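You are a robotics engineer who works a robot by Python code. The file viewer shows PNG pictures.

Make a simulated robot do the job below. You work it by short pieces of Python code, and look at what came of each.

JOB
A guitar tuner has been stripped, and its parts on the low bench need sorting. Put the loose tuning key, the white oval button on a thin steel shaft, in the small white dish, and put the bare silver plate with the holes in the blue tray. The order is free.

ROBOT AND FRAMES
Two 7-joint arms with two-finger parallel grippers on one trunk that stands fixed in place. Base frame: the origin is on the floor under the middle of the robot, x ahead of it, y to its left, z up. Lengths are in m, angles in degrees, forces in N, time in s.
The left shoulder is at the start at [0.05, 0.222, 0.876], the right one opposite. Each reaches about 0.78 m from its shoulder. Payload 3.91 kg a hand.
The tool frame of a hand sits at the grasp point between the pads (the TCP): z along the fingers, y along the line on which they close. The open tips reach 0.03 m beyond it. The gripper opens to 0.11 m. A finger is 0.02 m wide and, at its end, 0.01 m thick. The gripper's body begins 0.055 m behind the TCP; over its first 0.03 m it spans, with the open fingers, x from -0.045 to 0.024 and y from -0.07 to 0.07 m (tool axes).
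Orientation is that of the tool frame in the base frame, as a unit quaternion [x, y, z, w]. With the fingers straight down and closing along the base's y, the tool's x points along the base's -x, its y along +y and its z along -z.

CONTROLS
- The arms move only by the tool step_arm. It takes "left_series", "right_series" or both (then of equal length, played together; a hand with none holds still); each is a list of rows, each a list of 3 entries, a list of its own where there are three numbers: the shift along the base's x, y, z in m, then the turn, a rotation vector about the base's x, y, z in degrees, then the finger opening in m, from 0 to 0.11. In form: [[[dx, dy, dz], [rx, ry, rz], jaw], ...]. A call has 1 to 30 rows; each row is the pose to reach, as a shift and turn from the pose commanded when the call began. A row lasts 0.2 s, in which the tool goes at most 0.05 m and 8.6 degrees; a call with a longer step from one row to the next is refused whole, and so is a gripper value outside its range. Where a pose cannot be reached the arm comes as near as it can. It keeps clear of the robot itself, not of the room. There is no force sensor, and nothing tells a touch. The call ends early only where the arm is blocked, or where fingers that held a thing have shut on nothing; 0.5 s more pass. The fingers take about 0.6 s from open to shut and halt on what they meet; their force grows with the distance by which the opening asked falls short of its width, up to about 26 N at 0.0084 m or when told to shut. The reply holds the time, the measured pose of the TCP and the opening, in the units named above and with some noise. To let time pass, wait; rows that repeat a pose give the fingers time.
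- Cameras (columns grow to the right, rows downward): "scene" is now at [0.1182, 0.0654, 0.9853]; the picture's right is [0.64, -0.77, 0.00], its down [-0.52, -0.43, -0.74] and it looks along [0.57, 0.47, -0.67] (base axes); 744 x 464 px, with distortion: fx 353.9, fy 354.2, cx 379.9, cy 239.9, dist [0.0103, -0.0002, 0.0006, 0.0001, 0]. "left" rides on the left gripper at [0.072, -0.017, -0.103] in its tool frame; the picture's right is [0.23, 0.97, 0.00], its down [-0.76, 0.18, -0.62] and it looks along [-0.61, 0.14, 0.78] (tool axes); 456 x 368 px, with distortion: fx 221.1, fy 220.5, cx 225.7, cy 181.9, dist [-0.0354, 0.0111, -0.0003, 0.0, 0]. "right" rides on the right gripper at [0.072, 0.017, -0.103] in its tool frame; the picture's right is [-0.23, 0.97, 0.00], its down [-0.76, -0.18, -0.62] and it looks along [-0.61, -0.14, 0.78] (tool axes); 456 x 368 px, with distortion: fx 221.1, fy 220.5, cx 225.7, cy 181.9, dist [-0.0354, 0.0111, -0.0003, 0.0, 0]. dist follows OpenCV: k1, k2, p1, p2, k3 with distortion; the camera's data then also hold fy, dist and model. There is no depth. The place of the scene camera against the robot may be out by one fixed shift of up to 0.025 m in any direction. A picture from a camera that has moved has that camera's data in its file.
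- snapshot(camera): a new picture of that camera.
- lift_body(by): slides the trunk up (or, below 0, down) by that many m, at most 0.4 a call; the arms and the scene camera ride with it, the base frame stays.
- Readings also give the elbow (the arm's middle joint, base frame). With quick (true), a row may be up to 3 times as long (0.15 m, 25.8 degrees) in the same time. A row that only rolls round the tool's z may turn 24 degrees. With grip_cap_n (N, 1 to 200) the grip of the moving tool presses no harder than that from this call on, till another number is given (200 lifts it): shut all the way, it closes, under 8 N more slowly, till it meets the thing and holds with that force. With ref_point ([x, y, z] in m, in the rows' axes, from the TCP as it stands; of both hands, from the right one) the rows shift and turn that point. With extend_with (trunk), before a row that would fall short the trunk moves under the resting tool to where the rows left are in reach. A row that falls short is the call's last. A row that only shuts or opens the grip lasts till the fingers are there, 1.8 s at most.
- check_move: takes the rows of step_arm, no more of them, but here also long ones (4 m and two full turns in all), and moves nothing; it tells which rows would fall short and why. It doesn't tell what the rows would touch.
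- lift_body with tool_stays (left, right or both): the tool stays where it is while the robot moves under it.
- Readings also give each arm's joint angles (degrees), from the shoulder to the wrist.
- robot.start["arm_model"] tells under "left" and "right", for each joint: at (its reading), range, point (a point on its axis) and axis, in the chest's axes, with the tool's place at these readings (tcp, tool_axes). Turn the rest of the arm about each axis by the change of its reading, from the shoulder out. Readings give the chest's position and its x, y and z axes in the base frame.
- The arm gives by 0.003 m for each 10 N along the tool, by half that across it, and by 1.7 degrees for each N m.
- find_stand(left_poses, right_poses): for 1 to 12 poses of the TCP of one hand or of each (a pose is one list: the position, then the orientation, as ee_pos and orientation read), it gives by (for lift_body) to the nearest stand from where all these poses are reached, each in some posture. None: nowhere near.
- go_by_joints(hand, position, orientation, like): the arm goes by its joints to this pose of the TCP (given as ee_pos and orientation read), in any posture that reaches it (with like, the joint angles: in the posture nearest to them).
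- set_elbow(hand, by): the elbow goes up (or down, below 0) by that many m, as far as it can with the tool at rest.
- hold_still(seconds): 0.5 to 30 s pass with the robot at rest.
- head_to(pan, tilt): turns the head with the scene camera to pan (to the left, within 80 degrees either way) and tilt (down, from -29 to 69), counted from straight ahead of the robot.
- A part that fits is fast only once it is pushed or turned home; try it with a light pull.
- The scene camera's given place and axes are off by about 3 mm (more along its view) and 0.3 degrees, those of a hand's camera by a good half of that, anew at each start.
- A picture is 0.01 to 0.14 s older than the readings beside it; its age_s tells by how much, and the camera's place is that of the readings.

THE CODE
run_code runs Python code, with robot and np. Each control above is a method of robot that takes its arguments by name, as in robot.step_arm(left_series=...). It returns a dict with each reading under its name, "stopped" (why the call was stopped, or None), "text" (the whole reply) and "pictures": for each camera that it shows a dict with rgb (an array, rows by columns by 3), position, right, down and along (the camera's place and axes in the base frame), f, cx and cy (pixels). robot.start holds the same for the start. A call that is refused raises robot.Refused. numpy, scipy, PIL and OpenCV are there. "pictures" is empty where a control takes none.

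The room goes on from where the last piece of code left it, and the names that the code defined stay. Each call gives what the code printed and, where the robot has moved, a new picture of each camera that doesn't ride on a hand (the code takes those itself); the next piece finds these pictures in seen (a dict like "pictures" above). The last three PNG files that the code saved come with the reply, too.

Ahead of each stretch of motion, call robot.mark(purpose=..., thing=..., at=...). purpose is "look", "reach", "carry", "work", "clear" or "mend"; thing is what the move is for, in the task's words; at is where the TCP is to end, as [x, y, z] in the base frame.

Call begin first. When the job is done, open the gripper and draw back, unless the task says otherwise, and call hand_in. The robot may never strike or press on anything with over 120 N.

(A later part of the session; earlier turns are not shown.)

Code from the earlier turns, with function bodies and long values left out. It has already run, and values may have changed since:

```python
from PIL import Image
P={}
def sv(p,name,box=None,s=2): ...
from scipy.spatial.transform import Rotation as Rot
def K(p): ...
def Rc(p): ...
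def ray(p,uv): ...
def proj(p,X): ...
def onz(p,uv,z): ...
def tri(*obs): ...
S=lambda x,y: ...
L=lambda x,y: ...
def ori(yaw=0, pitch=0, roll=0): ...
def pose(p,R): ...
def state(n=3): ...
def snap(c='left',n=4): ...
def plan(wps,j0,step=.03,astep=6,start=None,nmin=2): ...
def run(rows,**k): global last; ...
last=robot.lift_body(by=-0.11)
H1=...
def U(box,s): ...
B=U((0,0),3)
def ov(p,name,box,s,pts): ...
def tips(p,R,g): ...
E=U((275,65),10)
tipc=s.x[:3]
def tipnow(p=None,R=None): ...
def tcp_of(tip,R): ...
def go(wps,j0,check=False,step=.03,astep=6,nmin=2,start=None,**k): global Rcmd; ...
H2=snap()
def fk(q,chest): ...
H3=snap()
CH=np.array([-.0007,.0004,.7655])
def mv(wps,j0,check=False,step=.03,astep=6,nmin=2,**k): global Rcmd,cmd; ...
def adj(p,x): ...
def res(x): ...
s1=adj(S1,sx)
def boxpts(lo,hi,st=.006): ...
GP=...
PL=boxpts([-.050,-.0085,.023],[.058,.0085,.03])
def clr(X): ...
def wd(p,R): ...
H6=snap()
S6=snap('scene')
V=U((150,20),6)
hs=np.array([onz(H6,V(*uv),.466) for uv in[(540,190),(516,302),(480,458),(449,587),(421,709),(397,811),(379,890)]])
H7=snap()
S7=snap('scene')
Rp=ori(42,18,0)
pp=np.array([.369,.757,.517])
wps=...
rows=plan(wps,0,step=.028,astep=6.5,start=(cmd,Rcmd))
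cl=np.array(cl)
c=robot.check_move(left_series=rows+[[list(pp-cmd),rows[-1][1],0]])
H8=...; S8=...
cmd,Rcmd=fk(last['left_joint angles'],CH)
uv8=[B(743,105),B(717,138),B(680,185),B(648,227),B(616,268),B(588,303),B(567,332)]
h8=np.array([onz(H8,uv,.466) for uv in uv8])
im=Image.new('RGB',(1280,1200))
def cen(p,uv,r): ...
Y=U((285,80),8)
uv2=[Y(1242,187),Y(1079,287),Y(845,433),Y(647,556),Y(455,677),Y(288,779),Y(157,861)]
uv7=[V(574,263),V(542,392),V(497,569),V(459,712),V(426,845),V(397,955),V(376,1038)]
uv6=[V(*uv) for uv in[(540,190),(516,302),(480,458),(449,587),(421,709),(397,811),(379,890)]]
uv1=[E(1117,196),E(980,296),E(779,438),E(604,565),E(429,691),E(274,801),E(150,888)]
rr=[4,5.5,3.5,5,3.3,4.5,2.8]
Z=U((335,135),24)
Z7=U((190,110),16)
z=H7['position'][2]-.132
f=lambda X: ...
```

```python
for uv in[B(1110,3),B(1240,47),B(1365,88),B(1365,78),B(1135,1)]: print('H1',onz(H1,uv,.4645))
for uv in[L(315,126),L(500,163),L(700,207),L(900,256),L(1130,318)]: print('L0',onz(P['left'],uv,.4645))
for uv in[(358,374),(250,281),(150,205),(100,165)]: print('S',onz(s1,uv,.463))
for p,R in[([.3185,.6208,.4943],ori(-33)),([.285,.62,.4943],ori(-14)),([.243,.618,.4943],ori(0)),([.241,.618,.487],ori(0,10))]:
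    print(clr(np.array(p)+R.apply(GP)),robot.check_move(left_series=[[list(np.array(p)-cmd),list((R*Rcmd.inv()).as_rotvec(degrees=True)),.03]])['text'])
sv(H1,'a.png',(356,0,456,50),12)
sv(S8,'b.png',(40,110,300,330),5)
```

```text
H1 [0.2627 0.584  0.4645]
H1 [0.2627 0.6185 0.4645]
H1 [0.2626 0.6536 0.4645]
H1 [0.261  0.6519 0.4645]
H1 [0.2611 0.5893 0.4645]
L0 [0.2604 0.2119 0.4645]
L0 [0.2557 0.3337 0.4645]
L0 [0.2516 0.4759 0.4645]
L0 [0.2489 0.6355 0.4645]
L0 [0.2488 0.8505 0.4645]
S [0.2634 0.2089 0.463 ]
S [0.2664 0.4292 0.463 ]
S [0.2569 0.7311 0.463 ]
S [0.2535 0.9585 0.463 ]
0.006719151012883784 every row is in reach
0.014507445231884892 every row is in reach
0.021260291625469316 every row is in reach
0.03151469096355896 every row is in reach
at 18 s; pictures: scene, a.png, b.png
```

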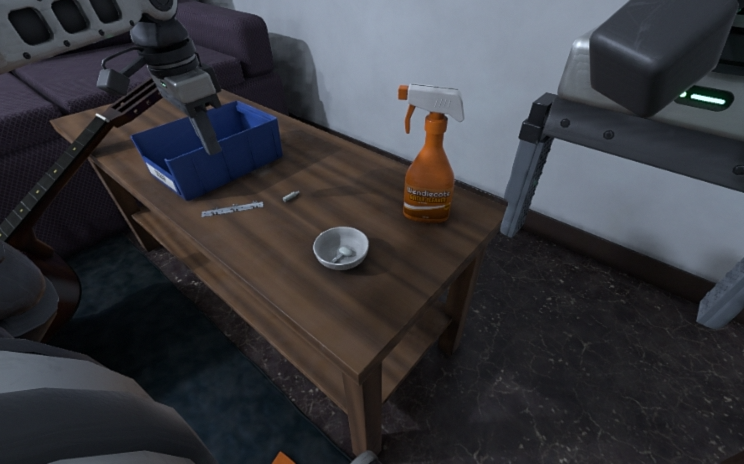

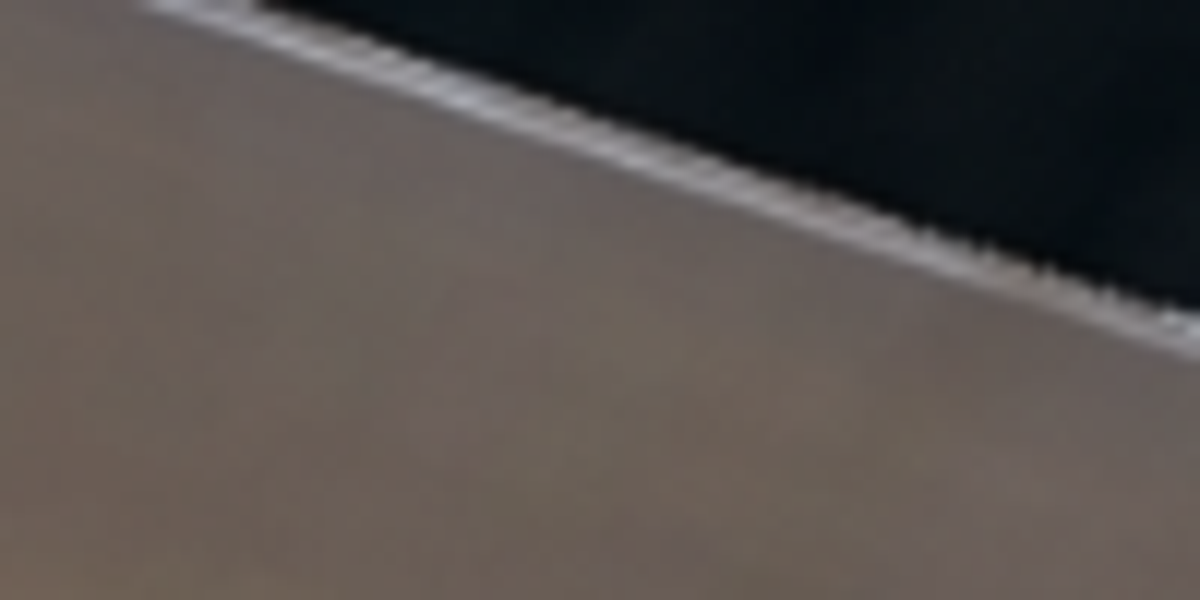

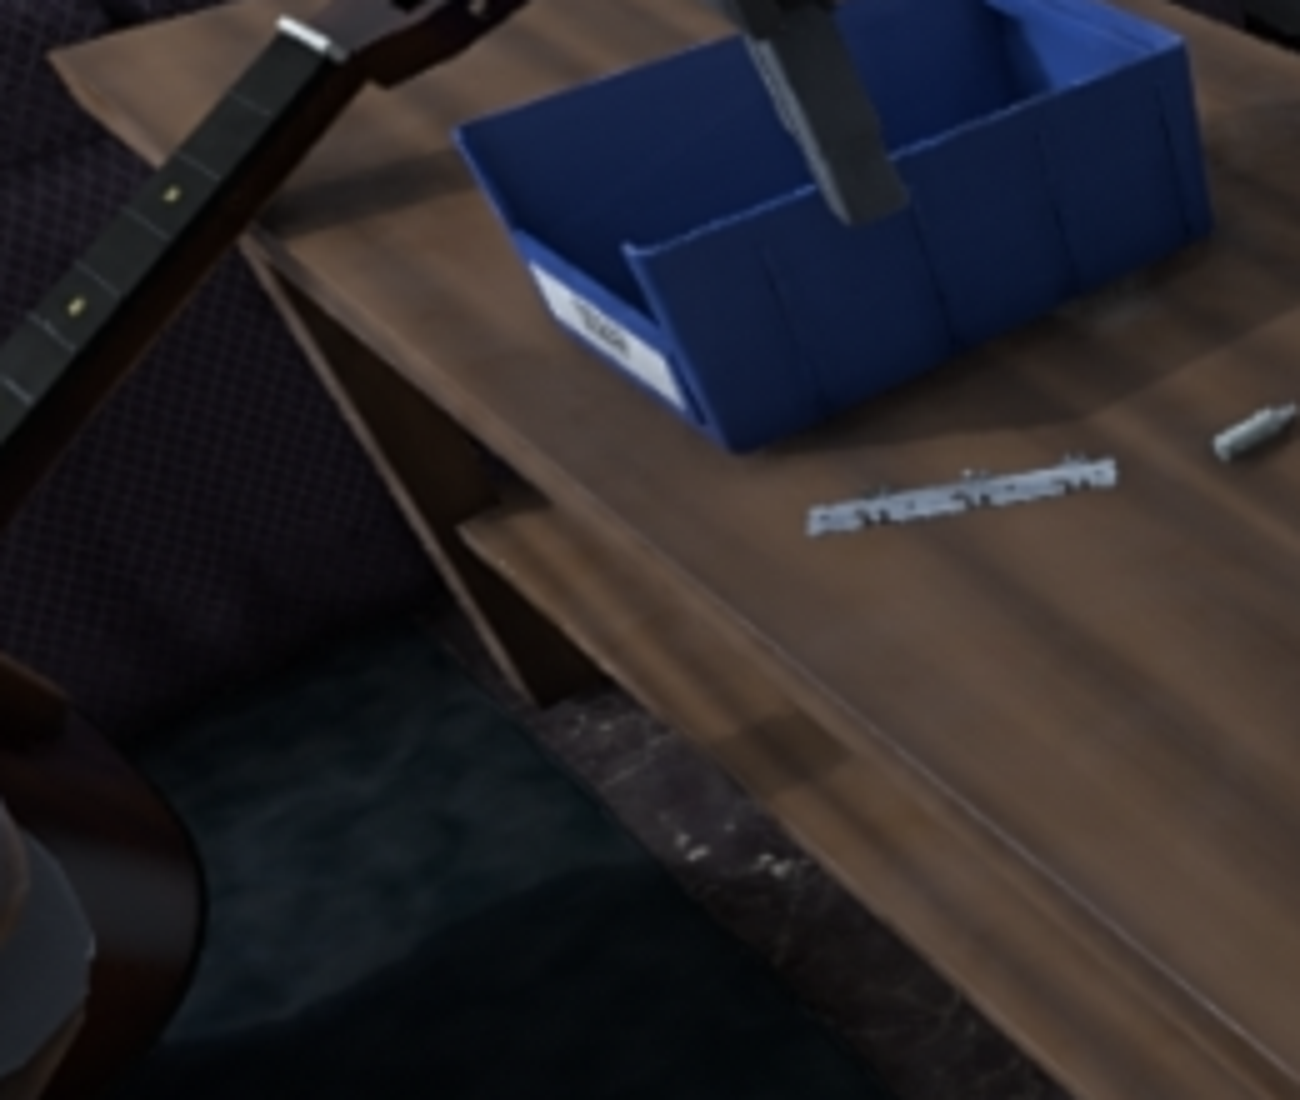

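```python
robot.mark(purpose='mend',thing='bare silver plate with the holes',at=[.319,.6205,.494])
mv([([.326,.620,.565],ori(-28,1),.03),([.319,.6205,.52],ori(-33),.03)],.02,step=.025)
H9=snap();S9=snap('scene');sv(H9,'b.png',(150,20,310,220),6);sv(S9,'a.png',(110,90,300,240),6)
```

```text
{'stopped': None, 't': 20.2, 'left_ee_pos': [0.3191, 0.6202, 0.5209], 'left_orientation': [0.284, 0.959, 0.0, -0.002], 'left_finger_gap': 0.029, 'left_joint angles': [31.5, 94.1, -47.1, 76.6, 97.3, -75.9, -50.0], 'left_elbow': [0.0583, 0.5187, 0.7767], 'chest position': [-0.0007, 0.0005, 0.7659]}
cmd [0.319  0.6205 0.52  ] fk [0.319  0.6204 0.5198]
at 20 s; pictures: scene, b.png, a.png
```

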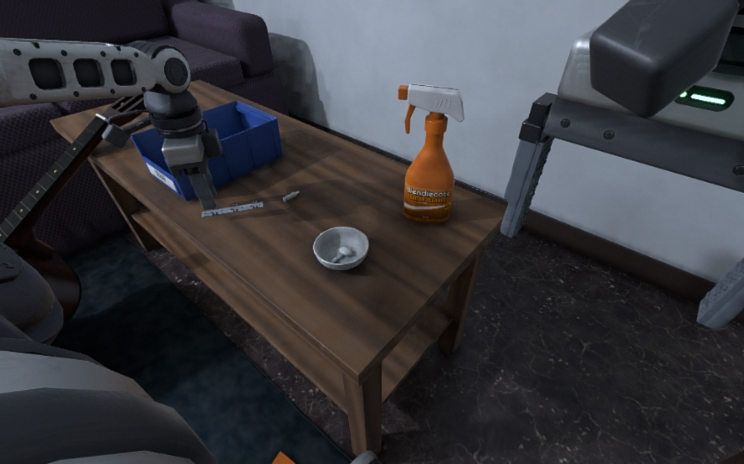

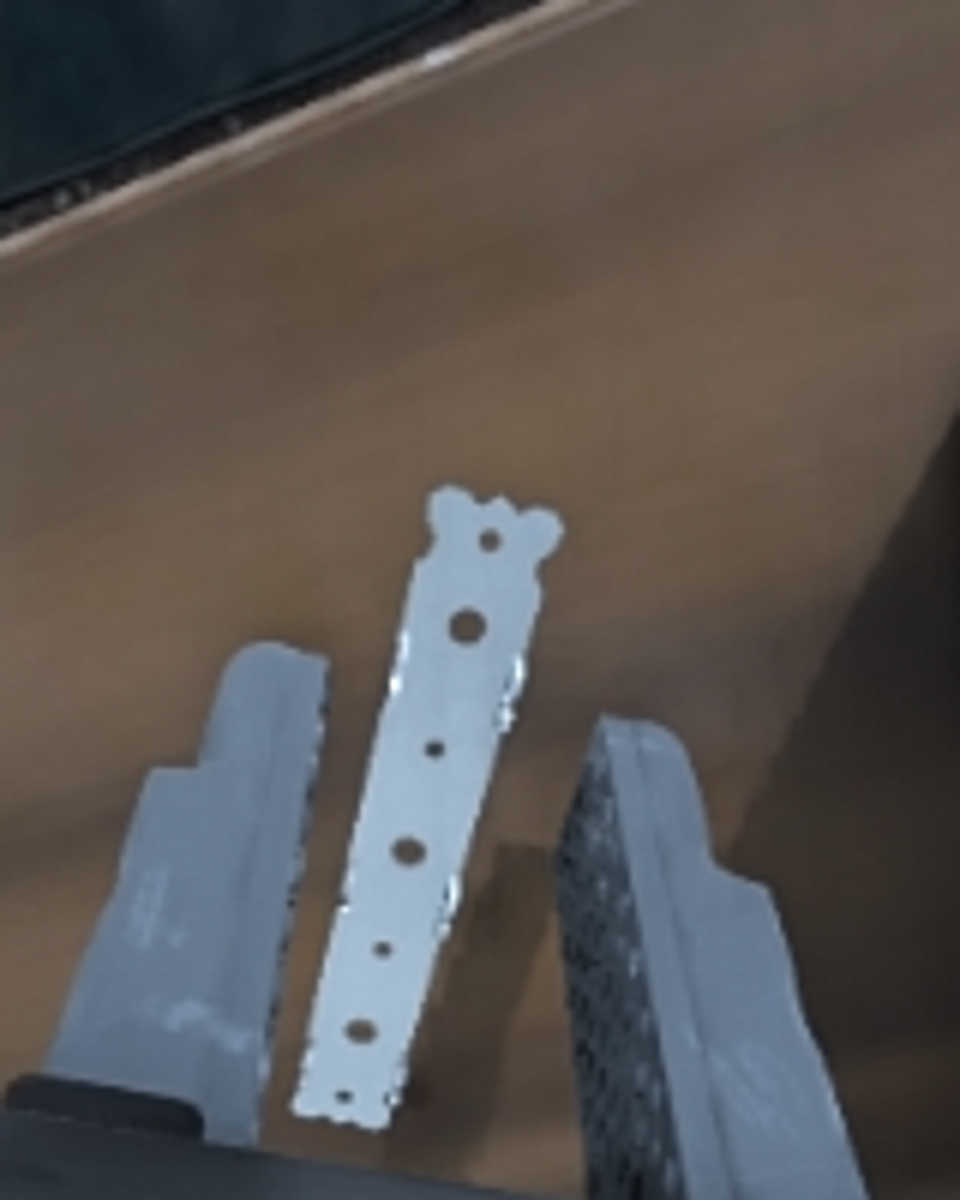

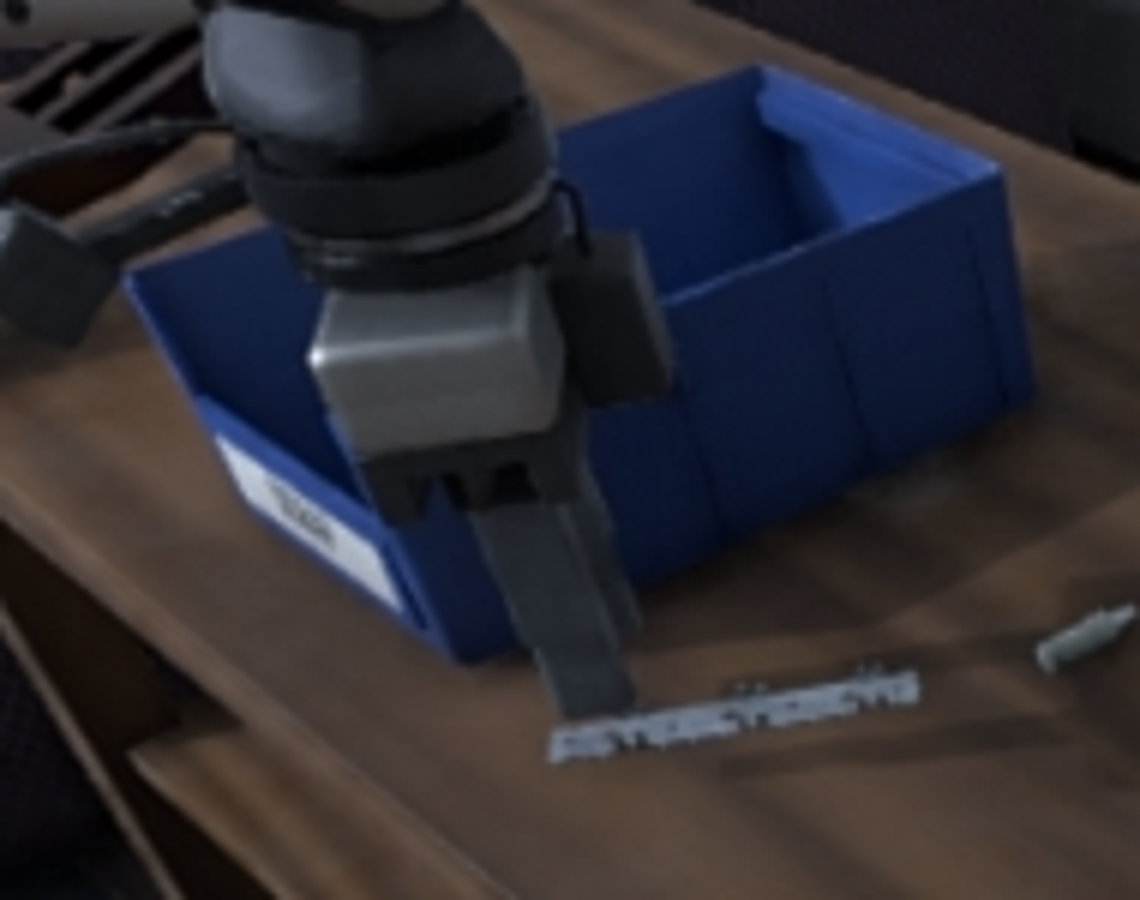

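```python
h9=np.array([onz(H9,V(*uv),.466) for uv in[(490,540),(467,626),(435,749),(408,851),(383,949),(361,1031),(344,1097)]])
loc=Rot.from_euler('z',33,degrees=True).apply(h9-tipnow());print(loc,tipnow())
print('edge',[onz(H9,V(*uv),.4645) for uv in[(0,243),(300,108),(545,2),(630,0)]])
dy=loc[1,1];print(np.degrees(np.polyfit(loc[:,0],loc[:,1],1)[0]))
if abs(dy)<.003:
    g=np.array([.319,.6205,.4937])+dy*np.array([.545,.839,0])
    if mv([(g,ori(-33),.026)],.03,step=.012):
        run([[[0,0,0],[0,0,0],0.0]],grip_cap_n=8)
    H10=snap();sv(H10,'b.png',(150,20,310,220),6)
```

```text
[[-0.0168  0.0011 -0.0277]
 [-0.0054  0.001  -0.0277]
 [ 0.0126  0.0008 -0.0277]
 [ 0.0294  0.0007 -0.0277]
 [ 0.0474  0.0006 -0.0277]
 [ 0.0642  0.0003 -0.0277]
 [ 0.079   0.0002 -0.0277]] [0.3203 0.6199 0.4937]
edge [array([0.2583, 0.591 , 0.4645]), array([0.2581, 0.6264, 0.4645]), array([0.2581, 0.6526, 0.4645]), array([0.2608, 0.6605, 0.4645])]
-0.5254957915144362
{'stopped': None, 't': 21.2, 'left_ee_pos': [0.3199, 0.6221, 0.4944], 'left_orientation': [0.284, 0.959, 0.001, -0.001], 'left_finger_gap': 0.0259, 'left_joint angles': [29.9, 92.2, -48.7, 75.0, 96.9, -72.5, -50.4], 'left_elbow': [0.064, 0.518, 0.7685], 'chest position': [0.0007, -0.0003, 0.7652]}
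cmd [0.3195 0.6213 0.4937] fk [0.3188 0.6223 0.4942]
{'stopped': None, 't': 22.5, 'left_ee_pos': [0.32, 0.6221, 0.4944], 'left_orientation': [0.284, 0.959, 0.001, -0.001], 'left_finger_gap': 0.0157, 'left_joint angles': [29.9, 92.2, -48.7, 75.0, 97.0, -72.4, -50.5], 'left_elbow': [0.064, 0.518, 0.7685], 'chest position': [0.0007, -0.0003, 0.7651]}
at 23 s; pictures: scene, b.png
```

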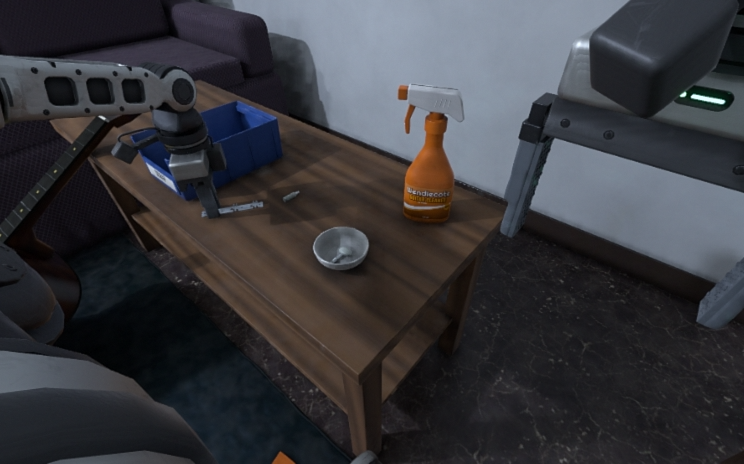

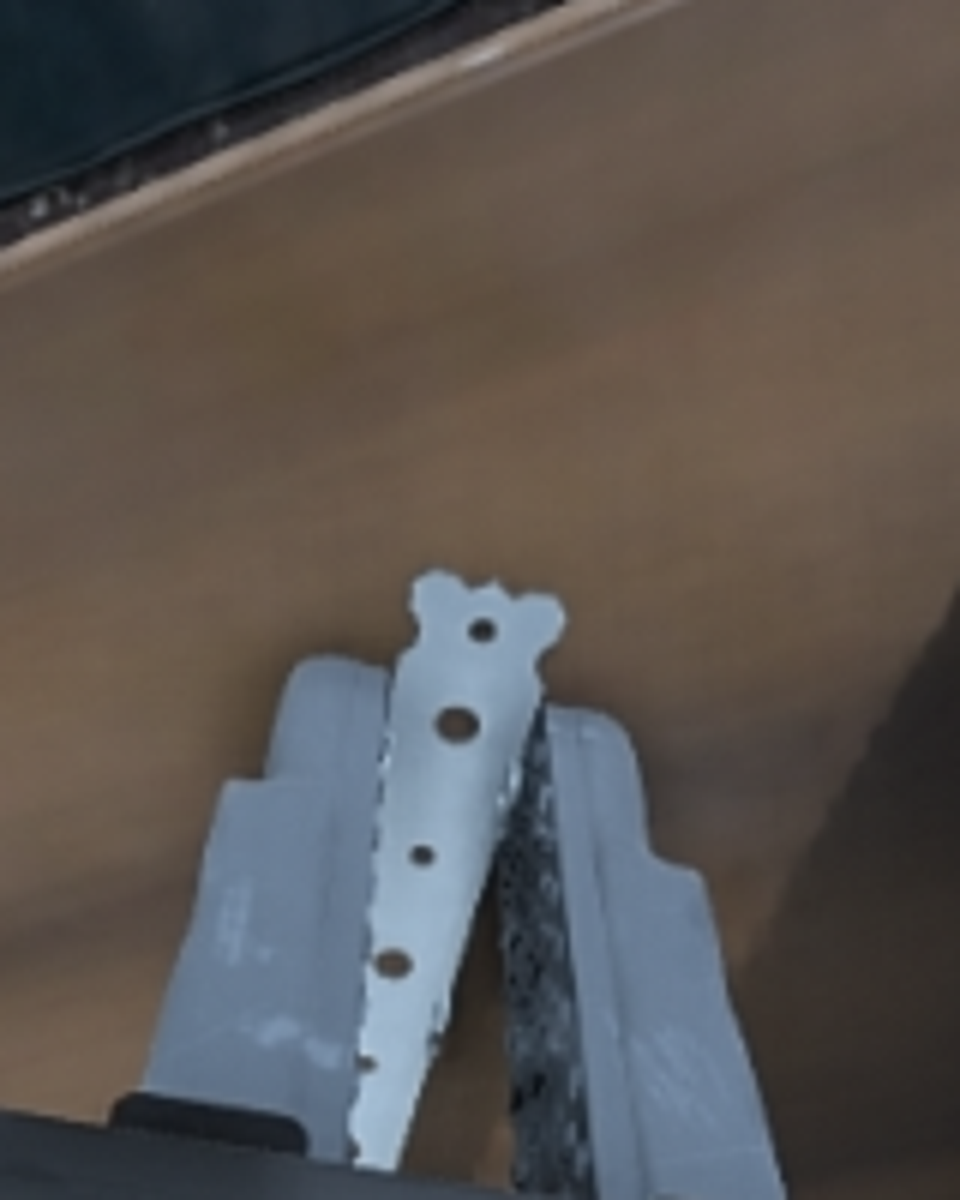

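```python
robot.mark(purpose='mend',thing='bare silver plate, slide its end over the bench edge for a deeper grip',at=[.2435,.617,.4937])
mv([([.275,.618,.4937],ori(-7),0),([.2435,.617,.4937],ori(0),0)],0,step=.012,astep=5)
H11=snap();S11=snap('scene');sv(H11,'b.png',(150,70,310,230),8);sv(S11,'a.png',(90,140,260,280),7)
```

```text
{'stopped': None, 't': 24.9, 'left_ee_pos': [0.2448, 0.6163, 0.4948], 'left_orientation': [0.0, 1.0, -0.002, 0.001], 'left_finger_gap': 0.0157, 'left_joint angles': [26.4, 108.3, -63.5, 88.5, 111.1, -56.2, -21.7], 'left_elbow': [0.0241, 0.5072, 0.84], 'chest position': [0.0008, -0.0003, 0.7651]}
cmd [0.2435 0.617  0.4937] fk [0.2434 0.6171 0.4939]
at 25 s; pictures: scene, b.png, a.png
```

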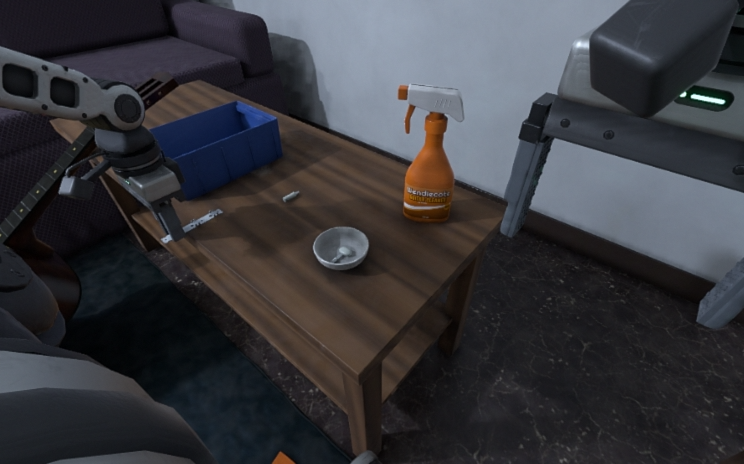

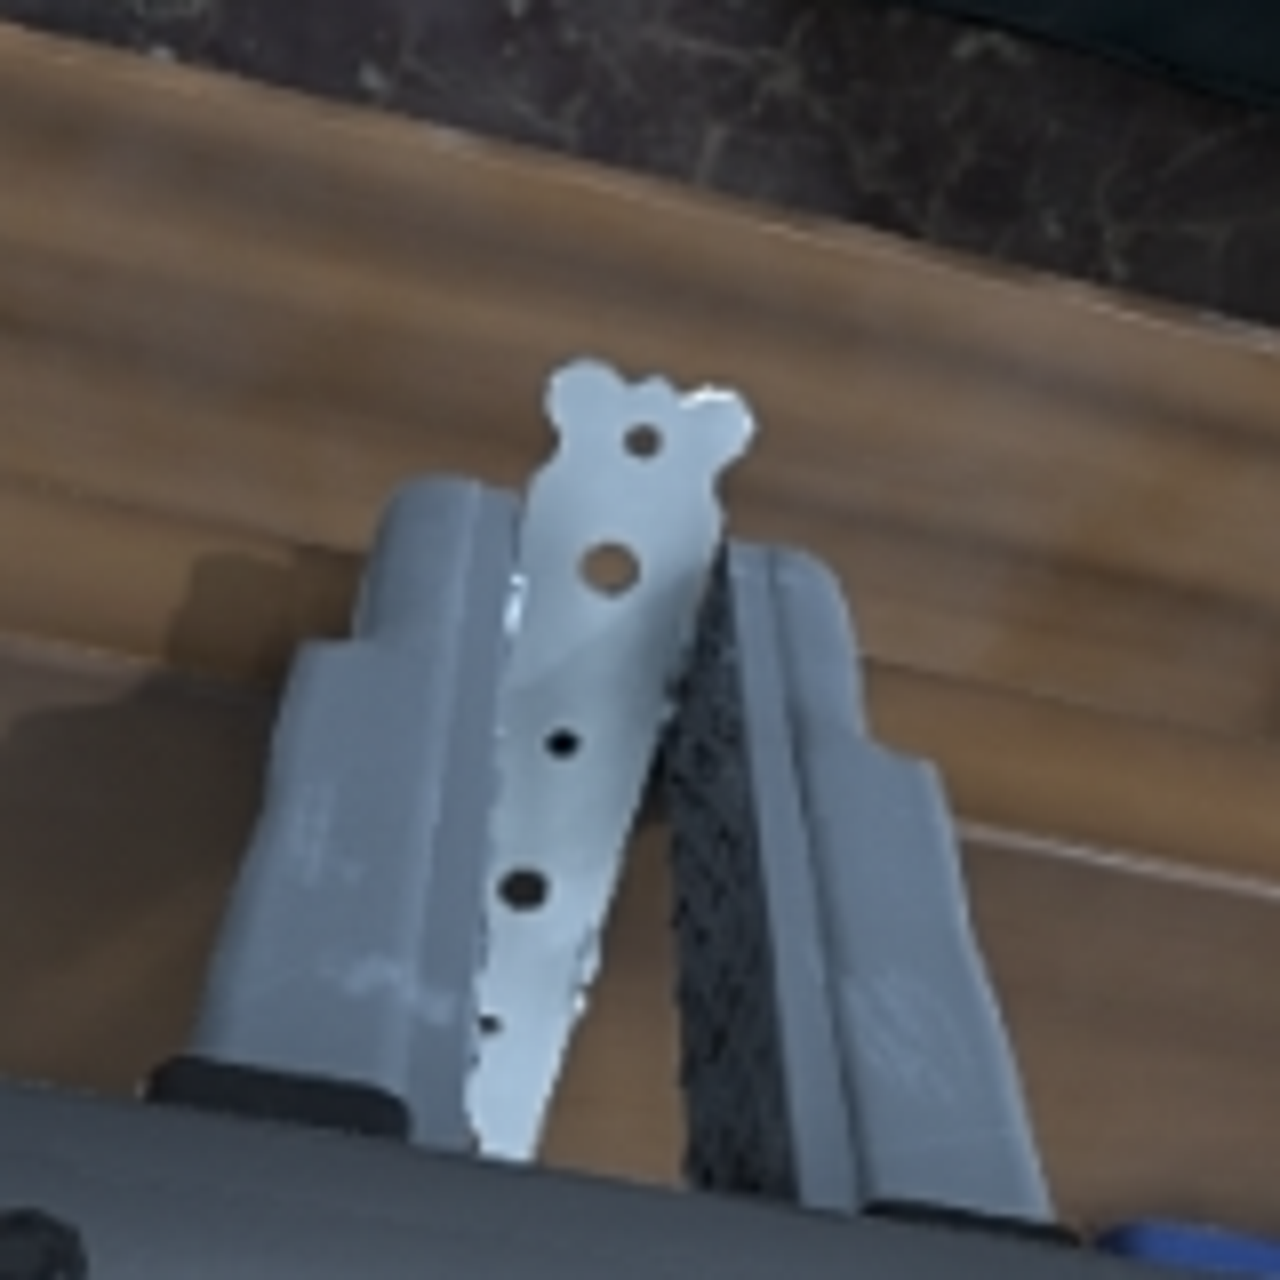

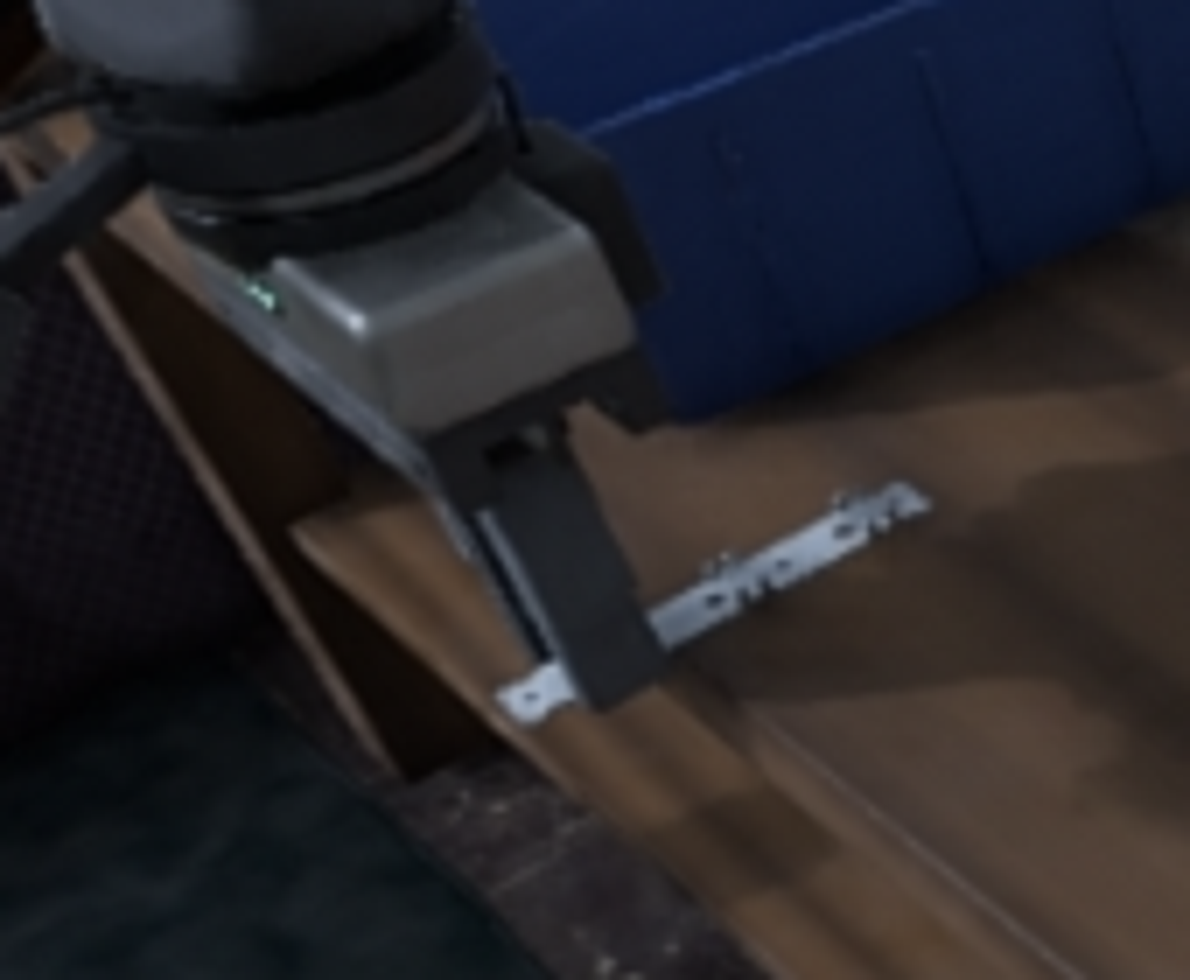

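```python
N=U((150,70),8);t=tipnow()
print('edge',[onz(H11,N(*uv),t[2]-.002)-t for uv in[(0,640),(250,682),(970,826),(1275,882)]])
print('holes',[onz(H11,N(*uv),t[2]-.001)-t for uv in[(643,440),(610,568),(562,744),(523,890)]])
def grip(tg,dep):
    Rg=ori(0,tg);tip=np.array([.2435-.0005,.617,.4642-dep]);tcp=tip-Rg.apply([0,0,.03])
    return tcp,Rg,Rg.inv().apply(boxpts([.2435-.021,.617-.008,.4642],[.2435+.086,.617+.008,.4702])-tcp)
for tg in [0,10,16]:
  tcp,Rg,PLt=grip(tg,.007);out=[]
  for yaw in range(0,51,10):
    for pt in range(4,25,2):
     for ro in [0,3]:
      R=ori(yaw,pt,ro);pl=R.apply(PLt);gp=R.apply(GP)
      for x in[.34,.35,.36]:
        for y in[.735,.745,.755,.765]:
          z=.4695-min(pl[:,2].min(),gp[:,2].min())
          w=wd(np.array([x,y,z]),R)
          if w>.575 or w<.56: continue
          for dz in np.arange(0,.021,.002):
            p=np.array([x,y,z+dz])
            if clr(p+pl)<.009: break
            if clr(p+gp)>.004:
                out.append((p[2]+pl[:,2].mean()-.003-.468,p[2]+pl[:,2].min()-.468,clr(p+gp),clr(p+pl),wd(p,R),yaw,pt,ro,*p));break
  out.sort();print(tg,tcp);np.set_printoptions(linewidth=160);print(np.array(out[:8]))
# tray from the close view
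print(tri((H8,B(1035,215)),(s1,U((90,40),6)(475,724))),tri((H8,B(1084,214)),(s1,U((90,40),6)(450,714))))
print([onz(H8,B(*uv),.549) for uv in[(1030,218),(930,448),(826,670),(1160,725),(1365,548)]])
print([onz(H8,B(*uv),.468) for uv in[(1025,628),(1335,235),(860,617)]])
```

```text
edge [array([ 0.0145, -0.0497, -0.002 ]), array([ 0.0138, -0.0282, -0.002 ]), array([ 0.0142,  0.0385, -0.002 ]), array([ 0.0137,  0.0693, -0.002 ])]
holes [array([-0.0163, -0.0002, -0.001 ]), array([-0.0047, -0.0002, -0.001 ]), array([ 0.0133, -0.0003, -0.001 ]), array([ 0.0304, -0.0004, -0.001 ])]
0 [0.243  0.617  0.4872]
[[ 0.0215  0.0119  0.0042  0.0113  0.5731 50.     10.      3.      0.35    0.745   0.5065]
 [ 0.0215  0.0119  0.0042  0.0175  0.5739 30.     10.      3.      0.35    0.745   0.5065]
 [ 0.0215  0.0119  0.0042  0.018   0.573  40.     10.      3.      0.35    0.745   0.5065]
 [ 0.0234  0.0124  0.0055  0.0114  0.5686 50.     12.      0.      0.35    0.745   0.5071]
 [ 0.0234  0.0124  0.0055  0.0114  0.5735 50.     12.      0.      0.36    0.745   0.5071]
 [ 0.0234  0.0124  0.0055  0.0187  0.5735 30.     12.      0.      0.35    0.745   0.5071]
 [ 0.0234  0.0124  0.0055  0.0192  0.5704 40.     12.      0.      0.35    0.745   0.5071]
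 [ 0.0248  0.012   0.004   0.0112  0.5726  0.     14.      0.      0.34    0.735   0.5073]]
10 [0.2378 0.617  0.4867]
[[ 0.016   0.0155  0.0042  0.019   0.573  40.     10.      3.      0.35    0.745   0.5065]
 [ 0.016   0.0155  0.0042  0.0192  0.5739 30.     10.      3.      0.35    0.745   0.5065]
 [ 0.0179  0.0161  0.0055  0.009   0.5686 50.     12.      0.      0.35    0.745   0.5071]
 [ 0.0179  0.0161  0.0055  0.009   0.5735 50.     12.      0.      0.36    0.745   0.5071]
 [ 0.0179  0.0161  0.0055  0.0104  0.5732 20.     12.      0.      0.34    0.745   0.5071]
 [ 0.0179  0.0161  0.0055  0.0203  0.5735 30.     12.      0.      0.35    0.745   0.5071]
 [ 0.0179  0.0161  0.0055  0.0195  0.5704 40.     12.      0.      0.35    0.745   0.5071]
 [ 0.018   0.0175  0.0059  0.0103  0.5741 10.     10.      3.      0.34    0.745   0.5085]]
16 [0.2347 0.617  0.486 ]
[[ 0.0125  0.0065  0.0042  0.0183  0.573  40.     10.      3.      0.35    0.745   0.5065]
 [ 0.0125  0.0065  0.0042  0.02    0.5739 30.     10.      3.      0.35    0.745   0.5065]
 [ 0.0145  0.0107  0.0055  0.0114  0.5732 20.     12.      0.      0.34    0.745   0.5071]
 [ 0.0145  0.0107  0.0055  0.0211  0.5735 30.     12.      0.      0.35    0.745   0.5071]
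 [ 0.0145  0.0107  0.0055  0.0188  0.5704 40.     12.      0.      0.35    0.745   0.5071]
 [ 0.0145  0.0085  0.0059  0.0112  0.5741 10.     10.      3.      0.34    0.745   0.5085]
 [ 0.0145  0.0085  0.0059  0.0103  0.571  20.     10.      3.      0.34    0.745   0.5085]
 [ 0.016   0.0141  0.004   0.014   0.5726  0.     14.      0.      0.34    0.735   0.5073]]
(array([0.3055, 0.6859, 0.5518]), [np.float64(0.0008601261413068344), np.float64(0.0008601261413070657)]) (array([0.3035, 0.6955, 0.5525]), [np.float64(0.0005645116554071667), np.float64(0.0005645116554071494)])
[array([0.306 , 0.6867, 0.549 ]), array([0.3659, 0.6876, 0.549 ]), array([0.4698, 0.6869, 0.549 ]), array([0.49  , 0.8378, 0.549 ]), array([0.3847, 0.8375, 0.549 ])]
[array([0.5267, 0.8258, 0.468 ]), array([0.3181, 0.8313, 0.468 ]), array([0.5294, 0.7337, 0.468 ])]
at 25 s; pictures: none, as the robot has not moved
```

```python
tipg=np.array([.244,.617,.4572]);Rg=ori(0,16);tcpg=tcp_of(tipg,Rg)
robot.mark(purpose='mend',thing='bare silver plate, deeper grip at the bench edge',at=tcpg.tolist())
run([[[0,0,0],[0,0,0],.026]])
mv([(tcp_of([.2437,.617,.4604],ori(0,8)),ori(0,8),.026),(tcpg,Rg,.026)],.026,step=.012,astep=6)
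H12=snap();S12=snap('scene');sv(H12,'b.png',(150,70,310,230),6);sv(S12,'a.png',(90,140,260,280),7)
```

```text
{'stopped': None, 't': 25.5, 'left_ee_pos': [0.2443, 0.6167, 0.4931], 'left_orientation': [0.0, 1.0, -0.002, 0.001], 'left_finger_gap': 0.0256, 'left_joint angles': [26.3, 108.2, -63.6, 88.5, 111.1, -56.1, -21.8], 'left_elbow': [0.0231, 0.5076, 0.84], 'chest position': [0.0008, -0.0002, 0.765]}
{'stopped': None, 't': 26.7, 'left_ee_pos': [0.2365, 0.6173, 0.4855], 'left_orientation': [0.0, 0.99, 0.001, 0.14], 'left_finger_gap': 0.0256, 'left_joint angles': [36.2, 114.1, -80.7, 94.4, 123.8, -35.2, -35.1], 'left_elbow': [-0.0082, 0.502, 0.8515], 'chest position': [0.0008, -0.0002, 0.7651]}
cmd [0.2357 0.617  0.486 ] fk [0.235  0.6168 0.4853]
at 27 s; pictures: scene, b.png, a.png
```

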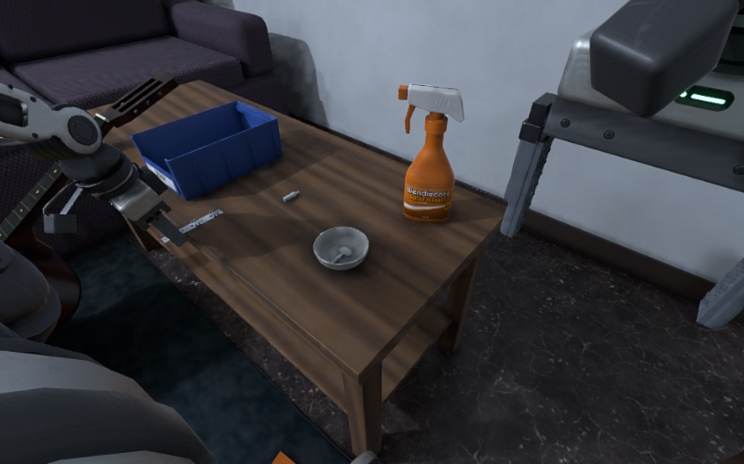

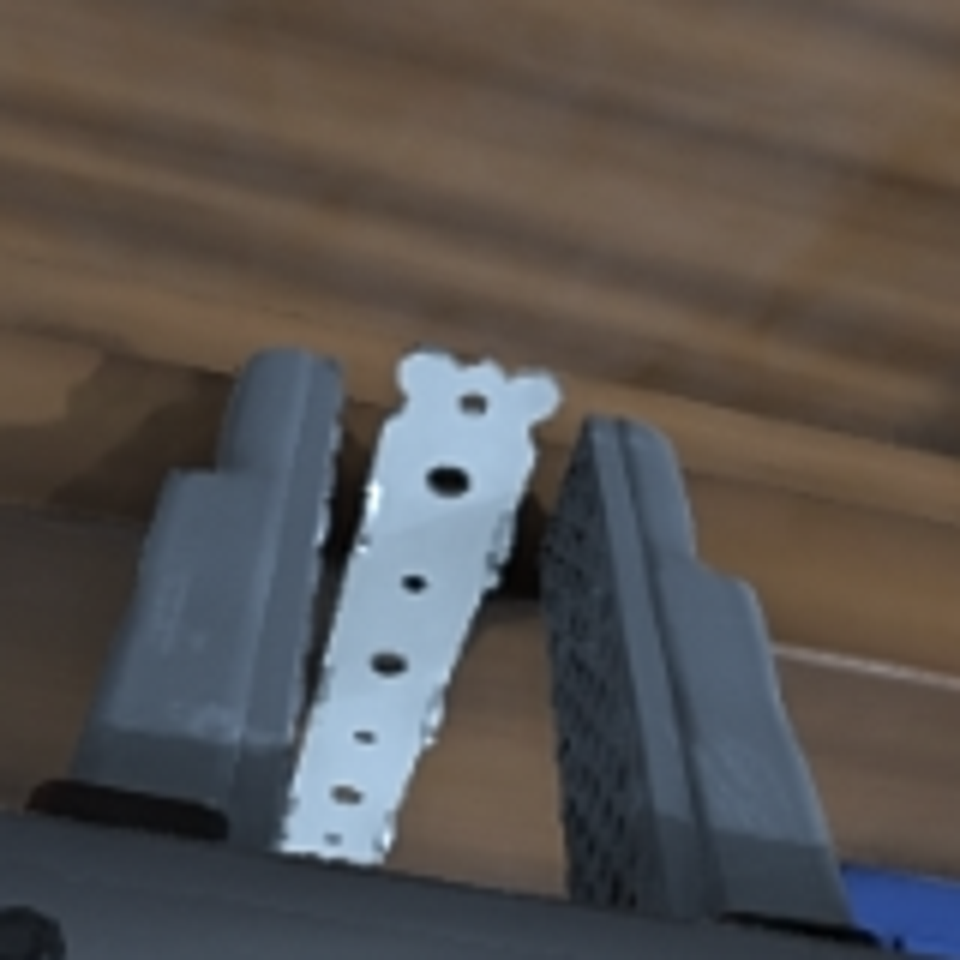

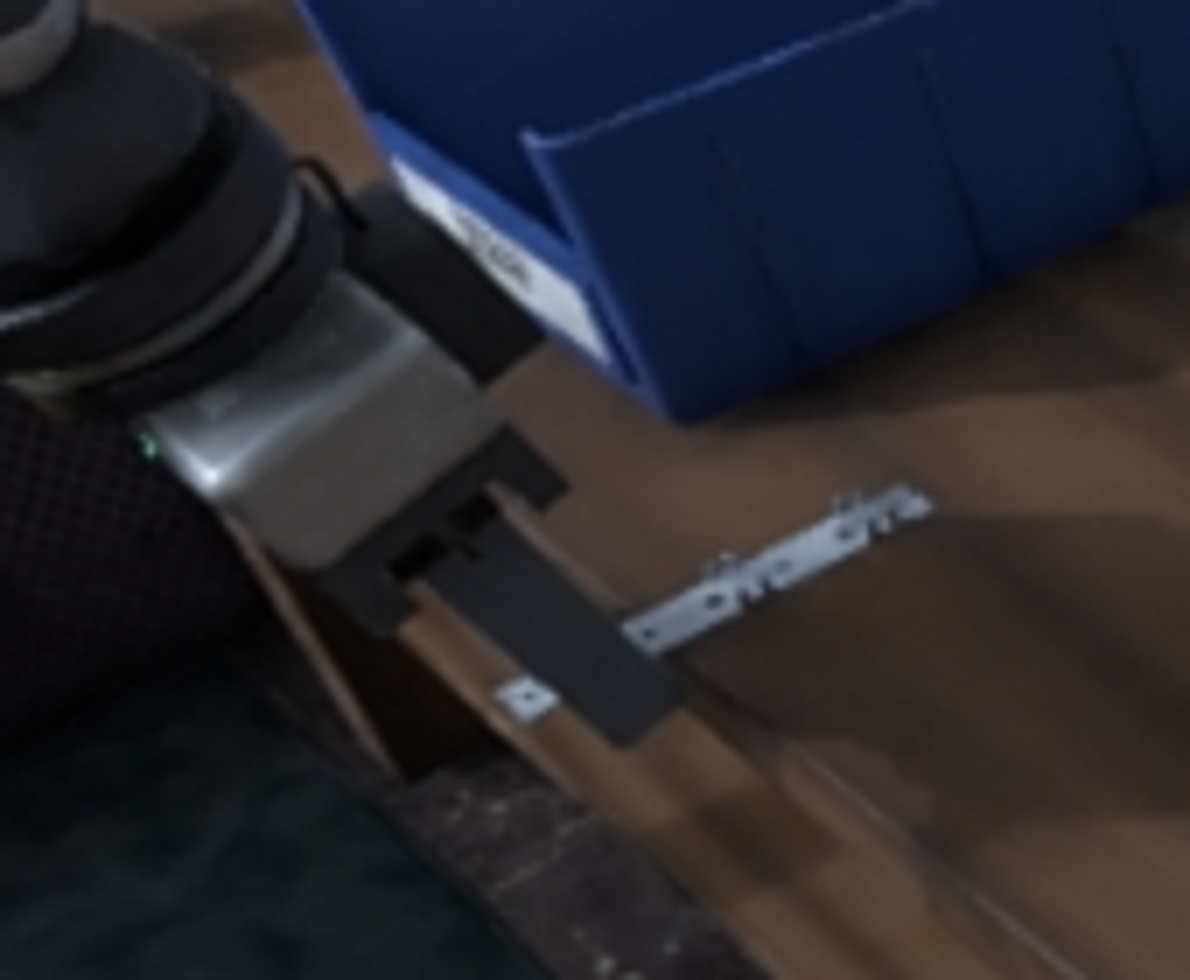

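```python
run([[[0,0,0],[0,0,0],0.0]],grip_cap_n=14)
H13=snap()
PLt=Rg.inv().apply(boxpts([.2435-.021,.617-.008,.4648],[.2435+.086,.617+.008,.4708])-tcpg)
if .013<last['left_finger_gap']<.018:
    robot.mark(purpose='carry',thing='bare silver plate to the blue tray',at=[.348,.744,.508])
    mv([(tcpg+[0,0,.014],Rg,0),(tcpg+[.008,0,.026],Rg,0)],0,step=.008)
H14=snap();S14=snap('scene');sv(H13,'c.png',(150,70,310,230),5);sv(H14,'b.png',(150,70,310,230),5);sv(S14,'a.png',(90,140,260,280),7)
```

```text
{'stopped': None, 't': 27.4, 'left_ee_pos': [0.2366, 0.6173, 0.4855], 'left_orientation': [0.0, 0.99, 0.001, 0.14], 'left_finger_gap': 0.0158, 'left_joint angles': [36.2, 114.2, -80.7, 94.4, 123.8, -35.1, -35.1], 'left_elbow': [-0.0082, 0.502, 0.8515], 'chest position': [0.0008, -0.0002, 0.7651]}
{'stopped': None, 't': 28.7, 'left_ee_pos': [0.2432, 0.6182, 0.5122], 'left_orientation': [0.0, 0.99, 0.001, 0.14], 'left_finger_gap': 0.0158, 'left_joint angles': [36.0, 116.2, -76.5, 95.1, 123.1, -39.1, -33.2], 'left_elbow': [-0.012, 0.4986, 0.8589], 'chest position': [0.0008, -0.0002, 0.7651]}
cmd [0.2437 0.617  0.512 ] fk [0.2428 0.6177 0.5117]
at 29 s; pictures: scene, c.png, b.png, a.png
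```

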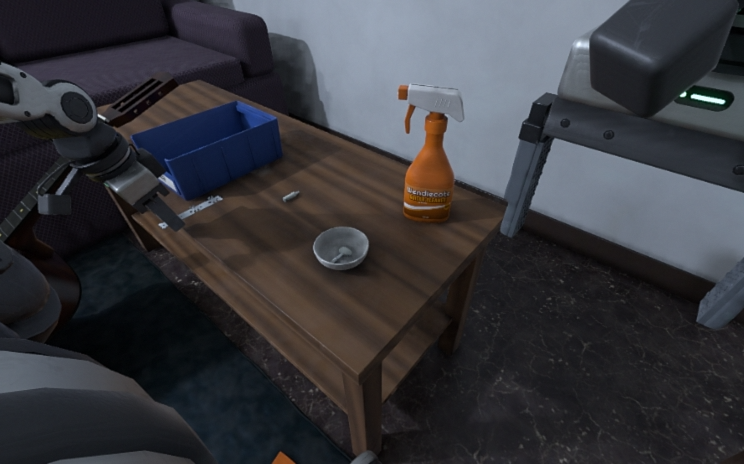

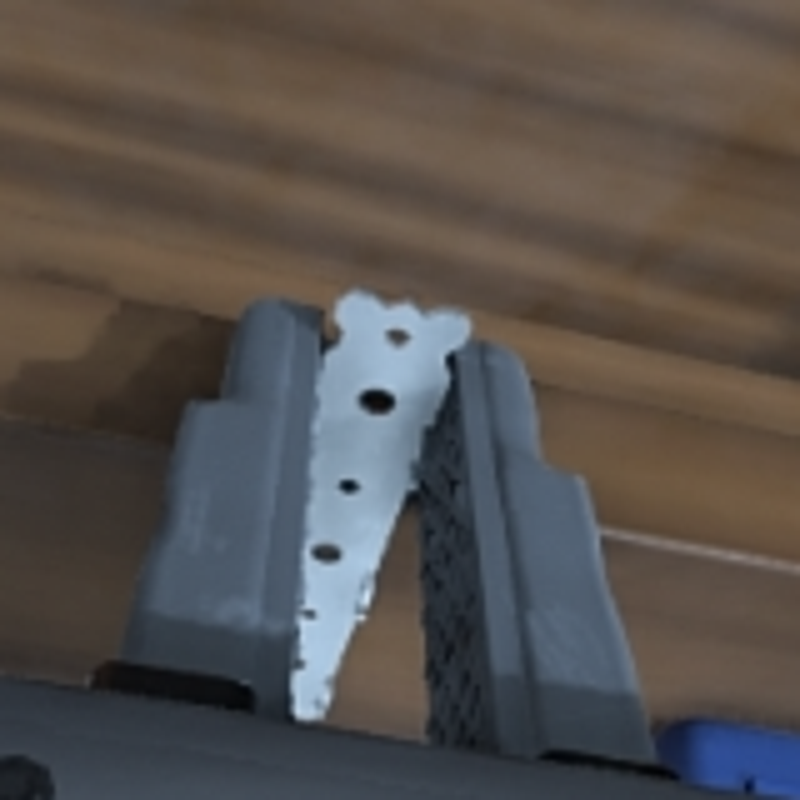

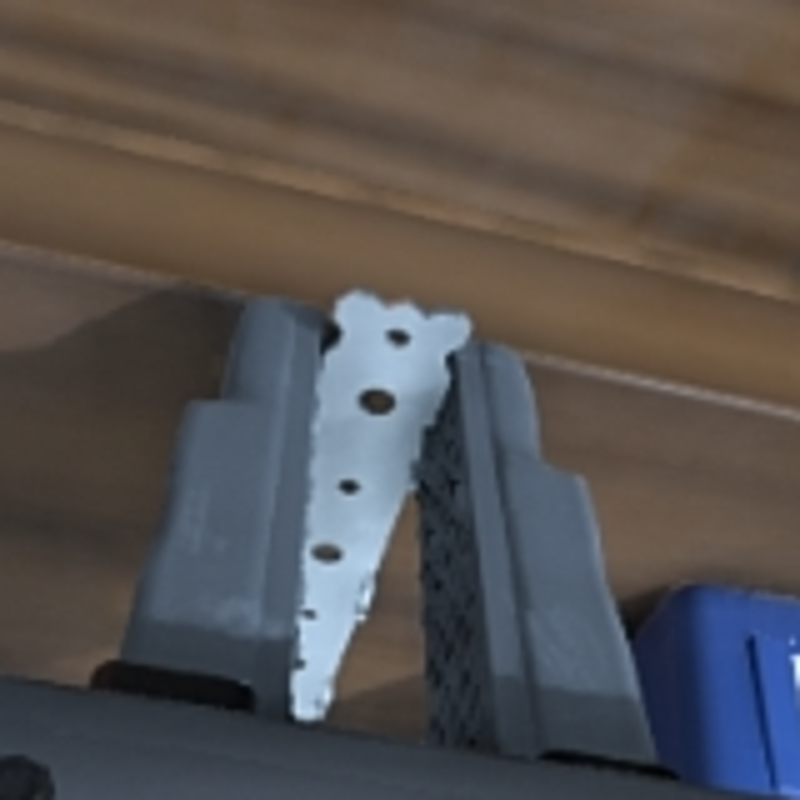

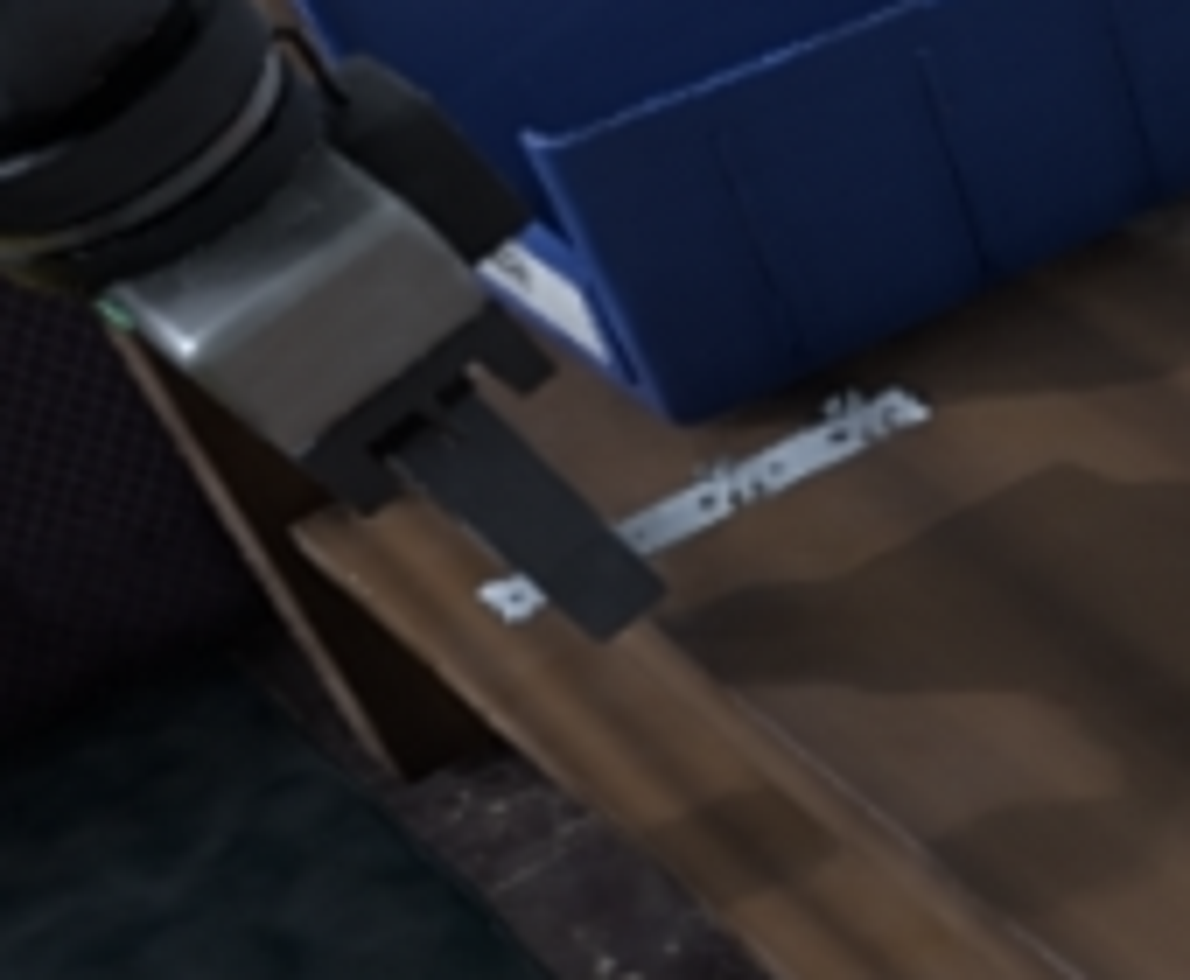

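```python
walls=[([.302,.686,.46],[.535,.698,.551]),([.302,.826,.46],[.535,.84,.551]),([.302,.686,.46],[.313,.84,.508]),([.52,.686,.46],[.535,.84,.551])]
Rp=ori(25,12,1);pp=np.array([.347,.743,.509])
wps=[([.268,.622,.575],ori(3,16),0),([.305,.665,.612],ori(12,14.5),0),([.34,.73,.605],ori(23,12.5,1),0),([.347,.743,.575],Rp,0),([.347,.743,.535],Rp,0)]
rows=plan(wps,0,step=.022,start=(cmd,Rcmd))
cl=[]
for d,v,j in rows:
    p=cmd+d;R=Rot.from_rotvec(v,degrees=True)*Rcmd
    cl.append([*p,clr(p+R.apply(GP)),clr(p+R.apply(PLt)),wd(p,R)])
cl=np.array(cl);print(cl[:,3:].min(0),cl[:,5].max())
print('final',clr(pp+Rp.apply(GP)),clr(pp+Rp.apply(PLt)),wd(pp,Rp))
c=robot.check_move(left_series=rows+[[list(pp-cmd),rows[-1][1],0]]);print(c['text'])
if cl[:,3:5].min()>.012 and 'every row' in c['text']:
    robot.mark(purpose='carry',thing='bare silver plate to the blue tray',at=pp.tolist())
    mv(wps,0,step=.022)
    H15=snap();S15=snap('scene');sv(H15,'b.png',None,3);sv(S15,'a.png',(90,40,310,220),6)
```

```text
[0.0114 0.0185 0.4243] 0.5675146901879428
final 0.005652042609673447 0.017165400054805546 0.5701511178388113
every row is in reach
at 29 s; pictures: scene
```

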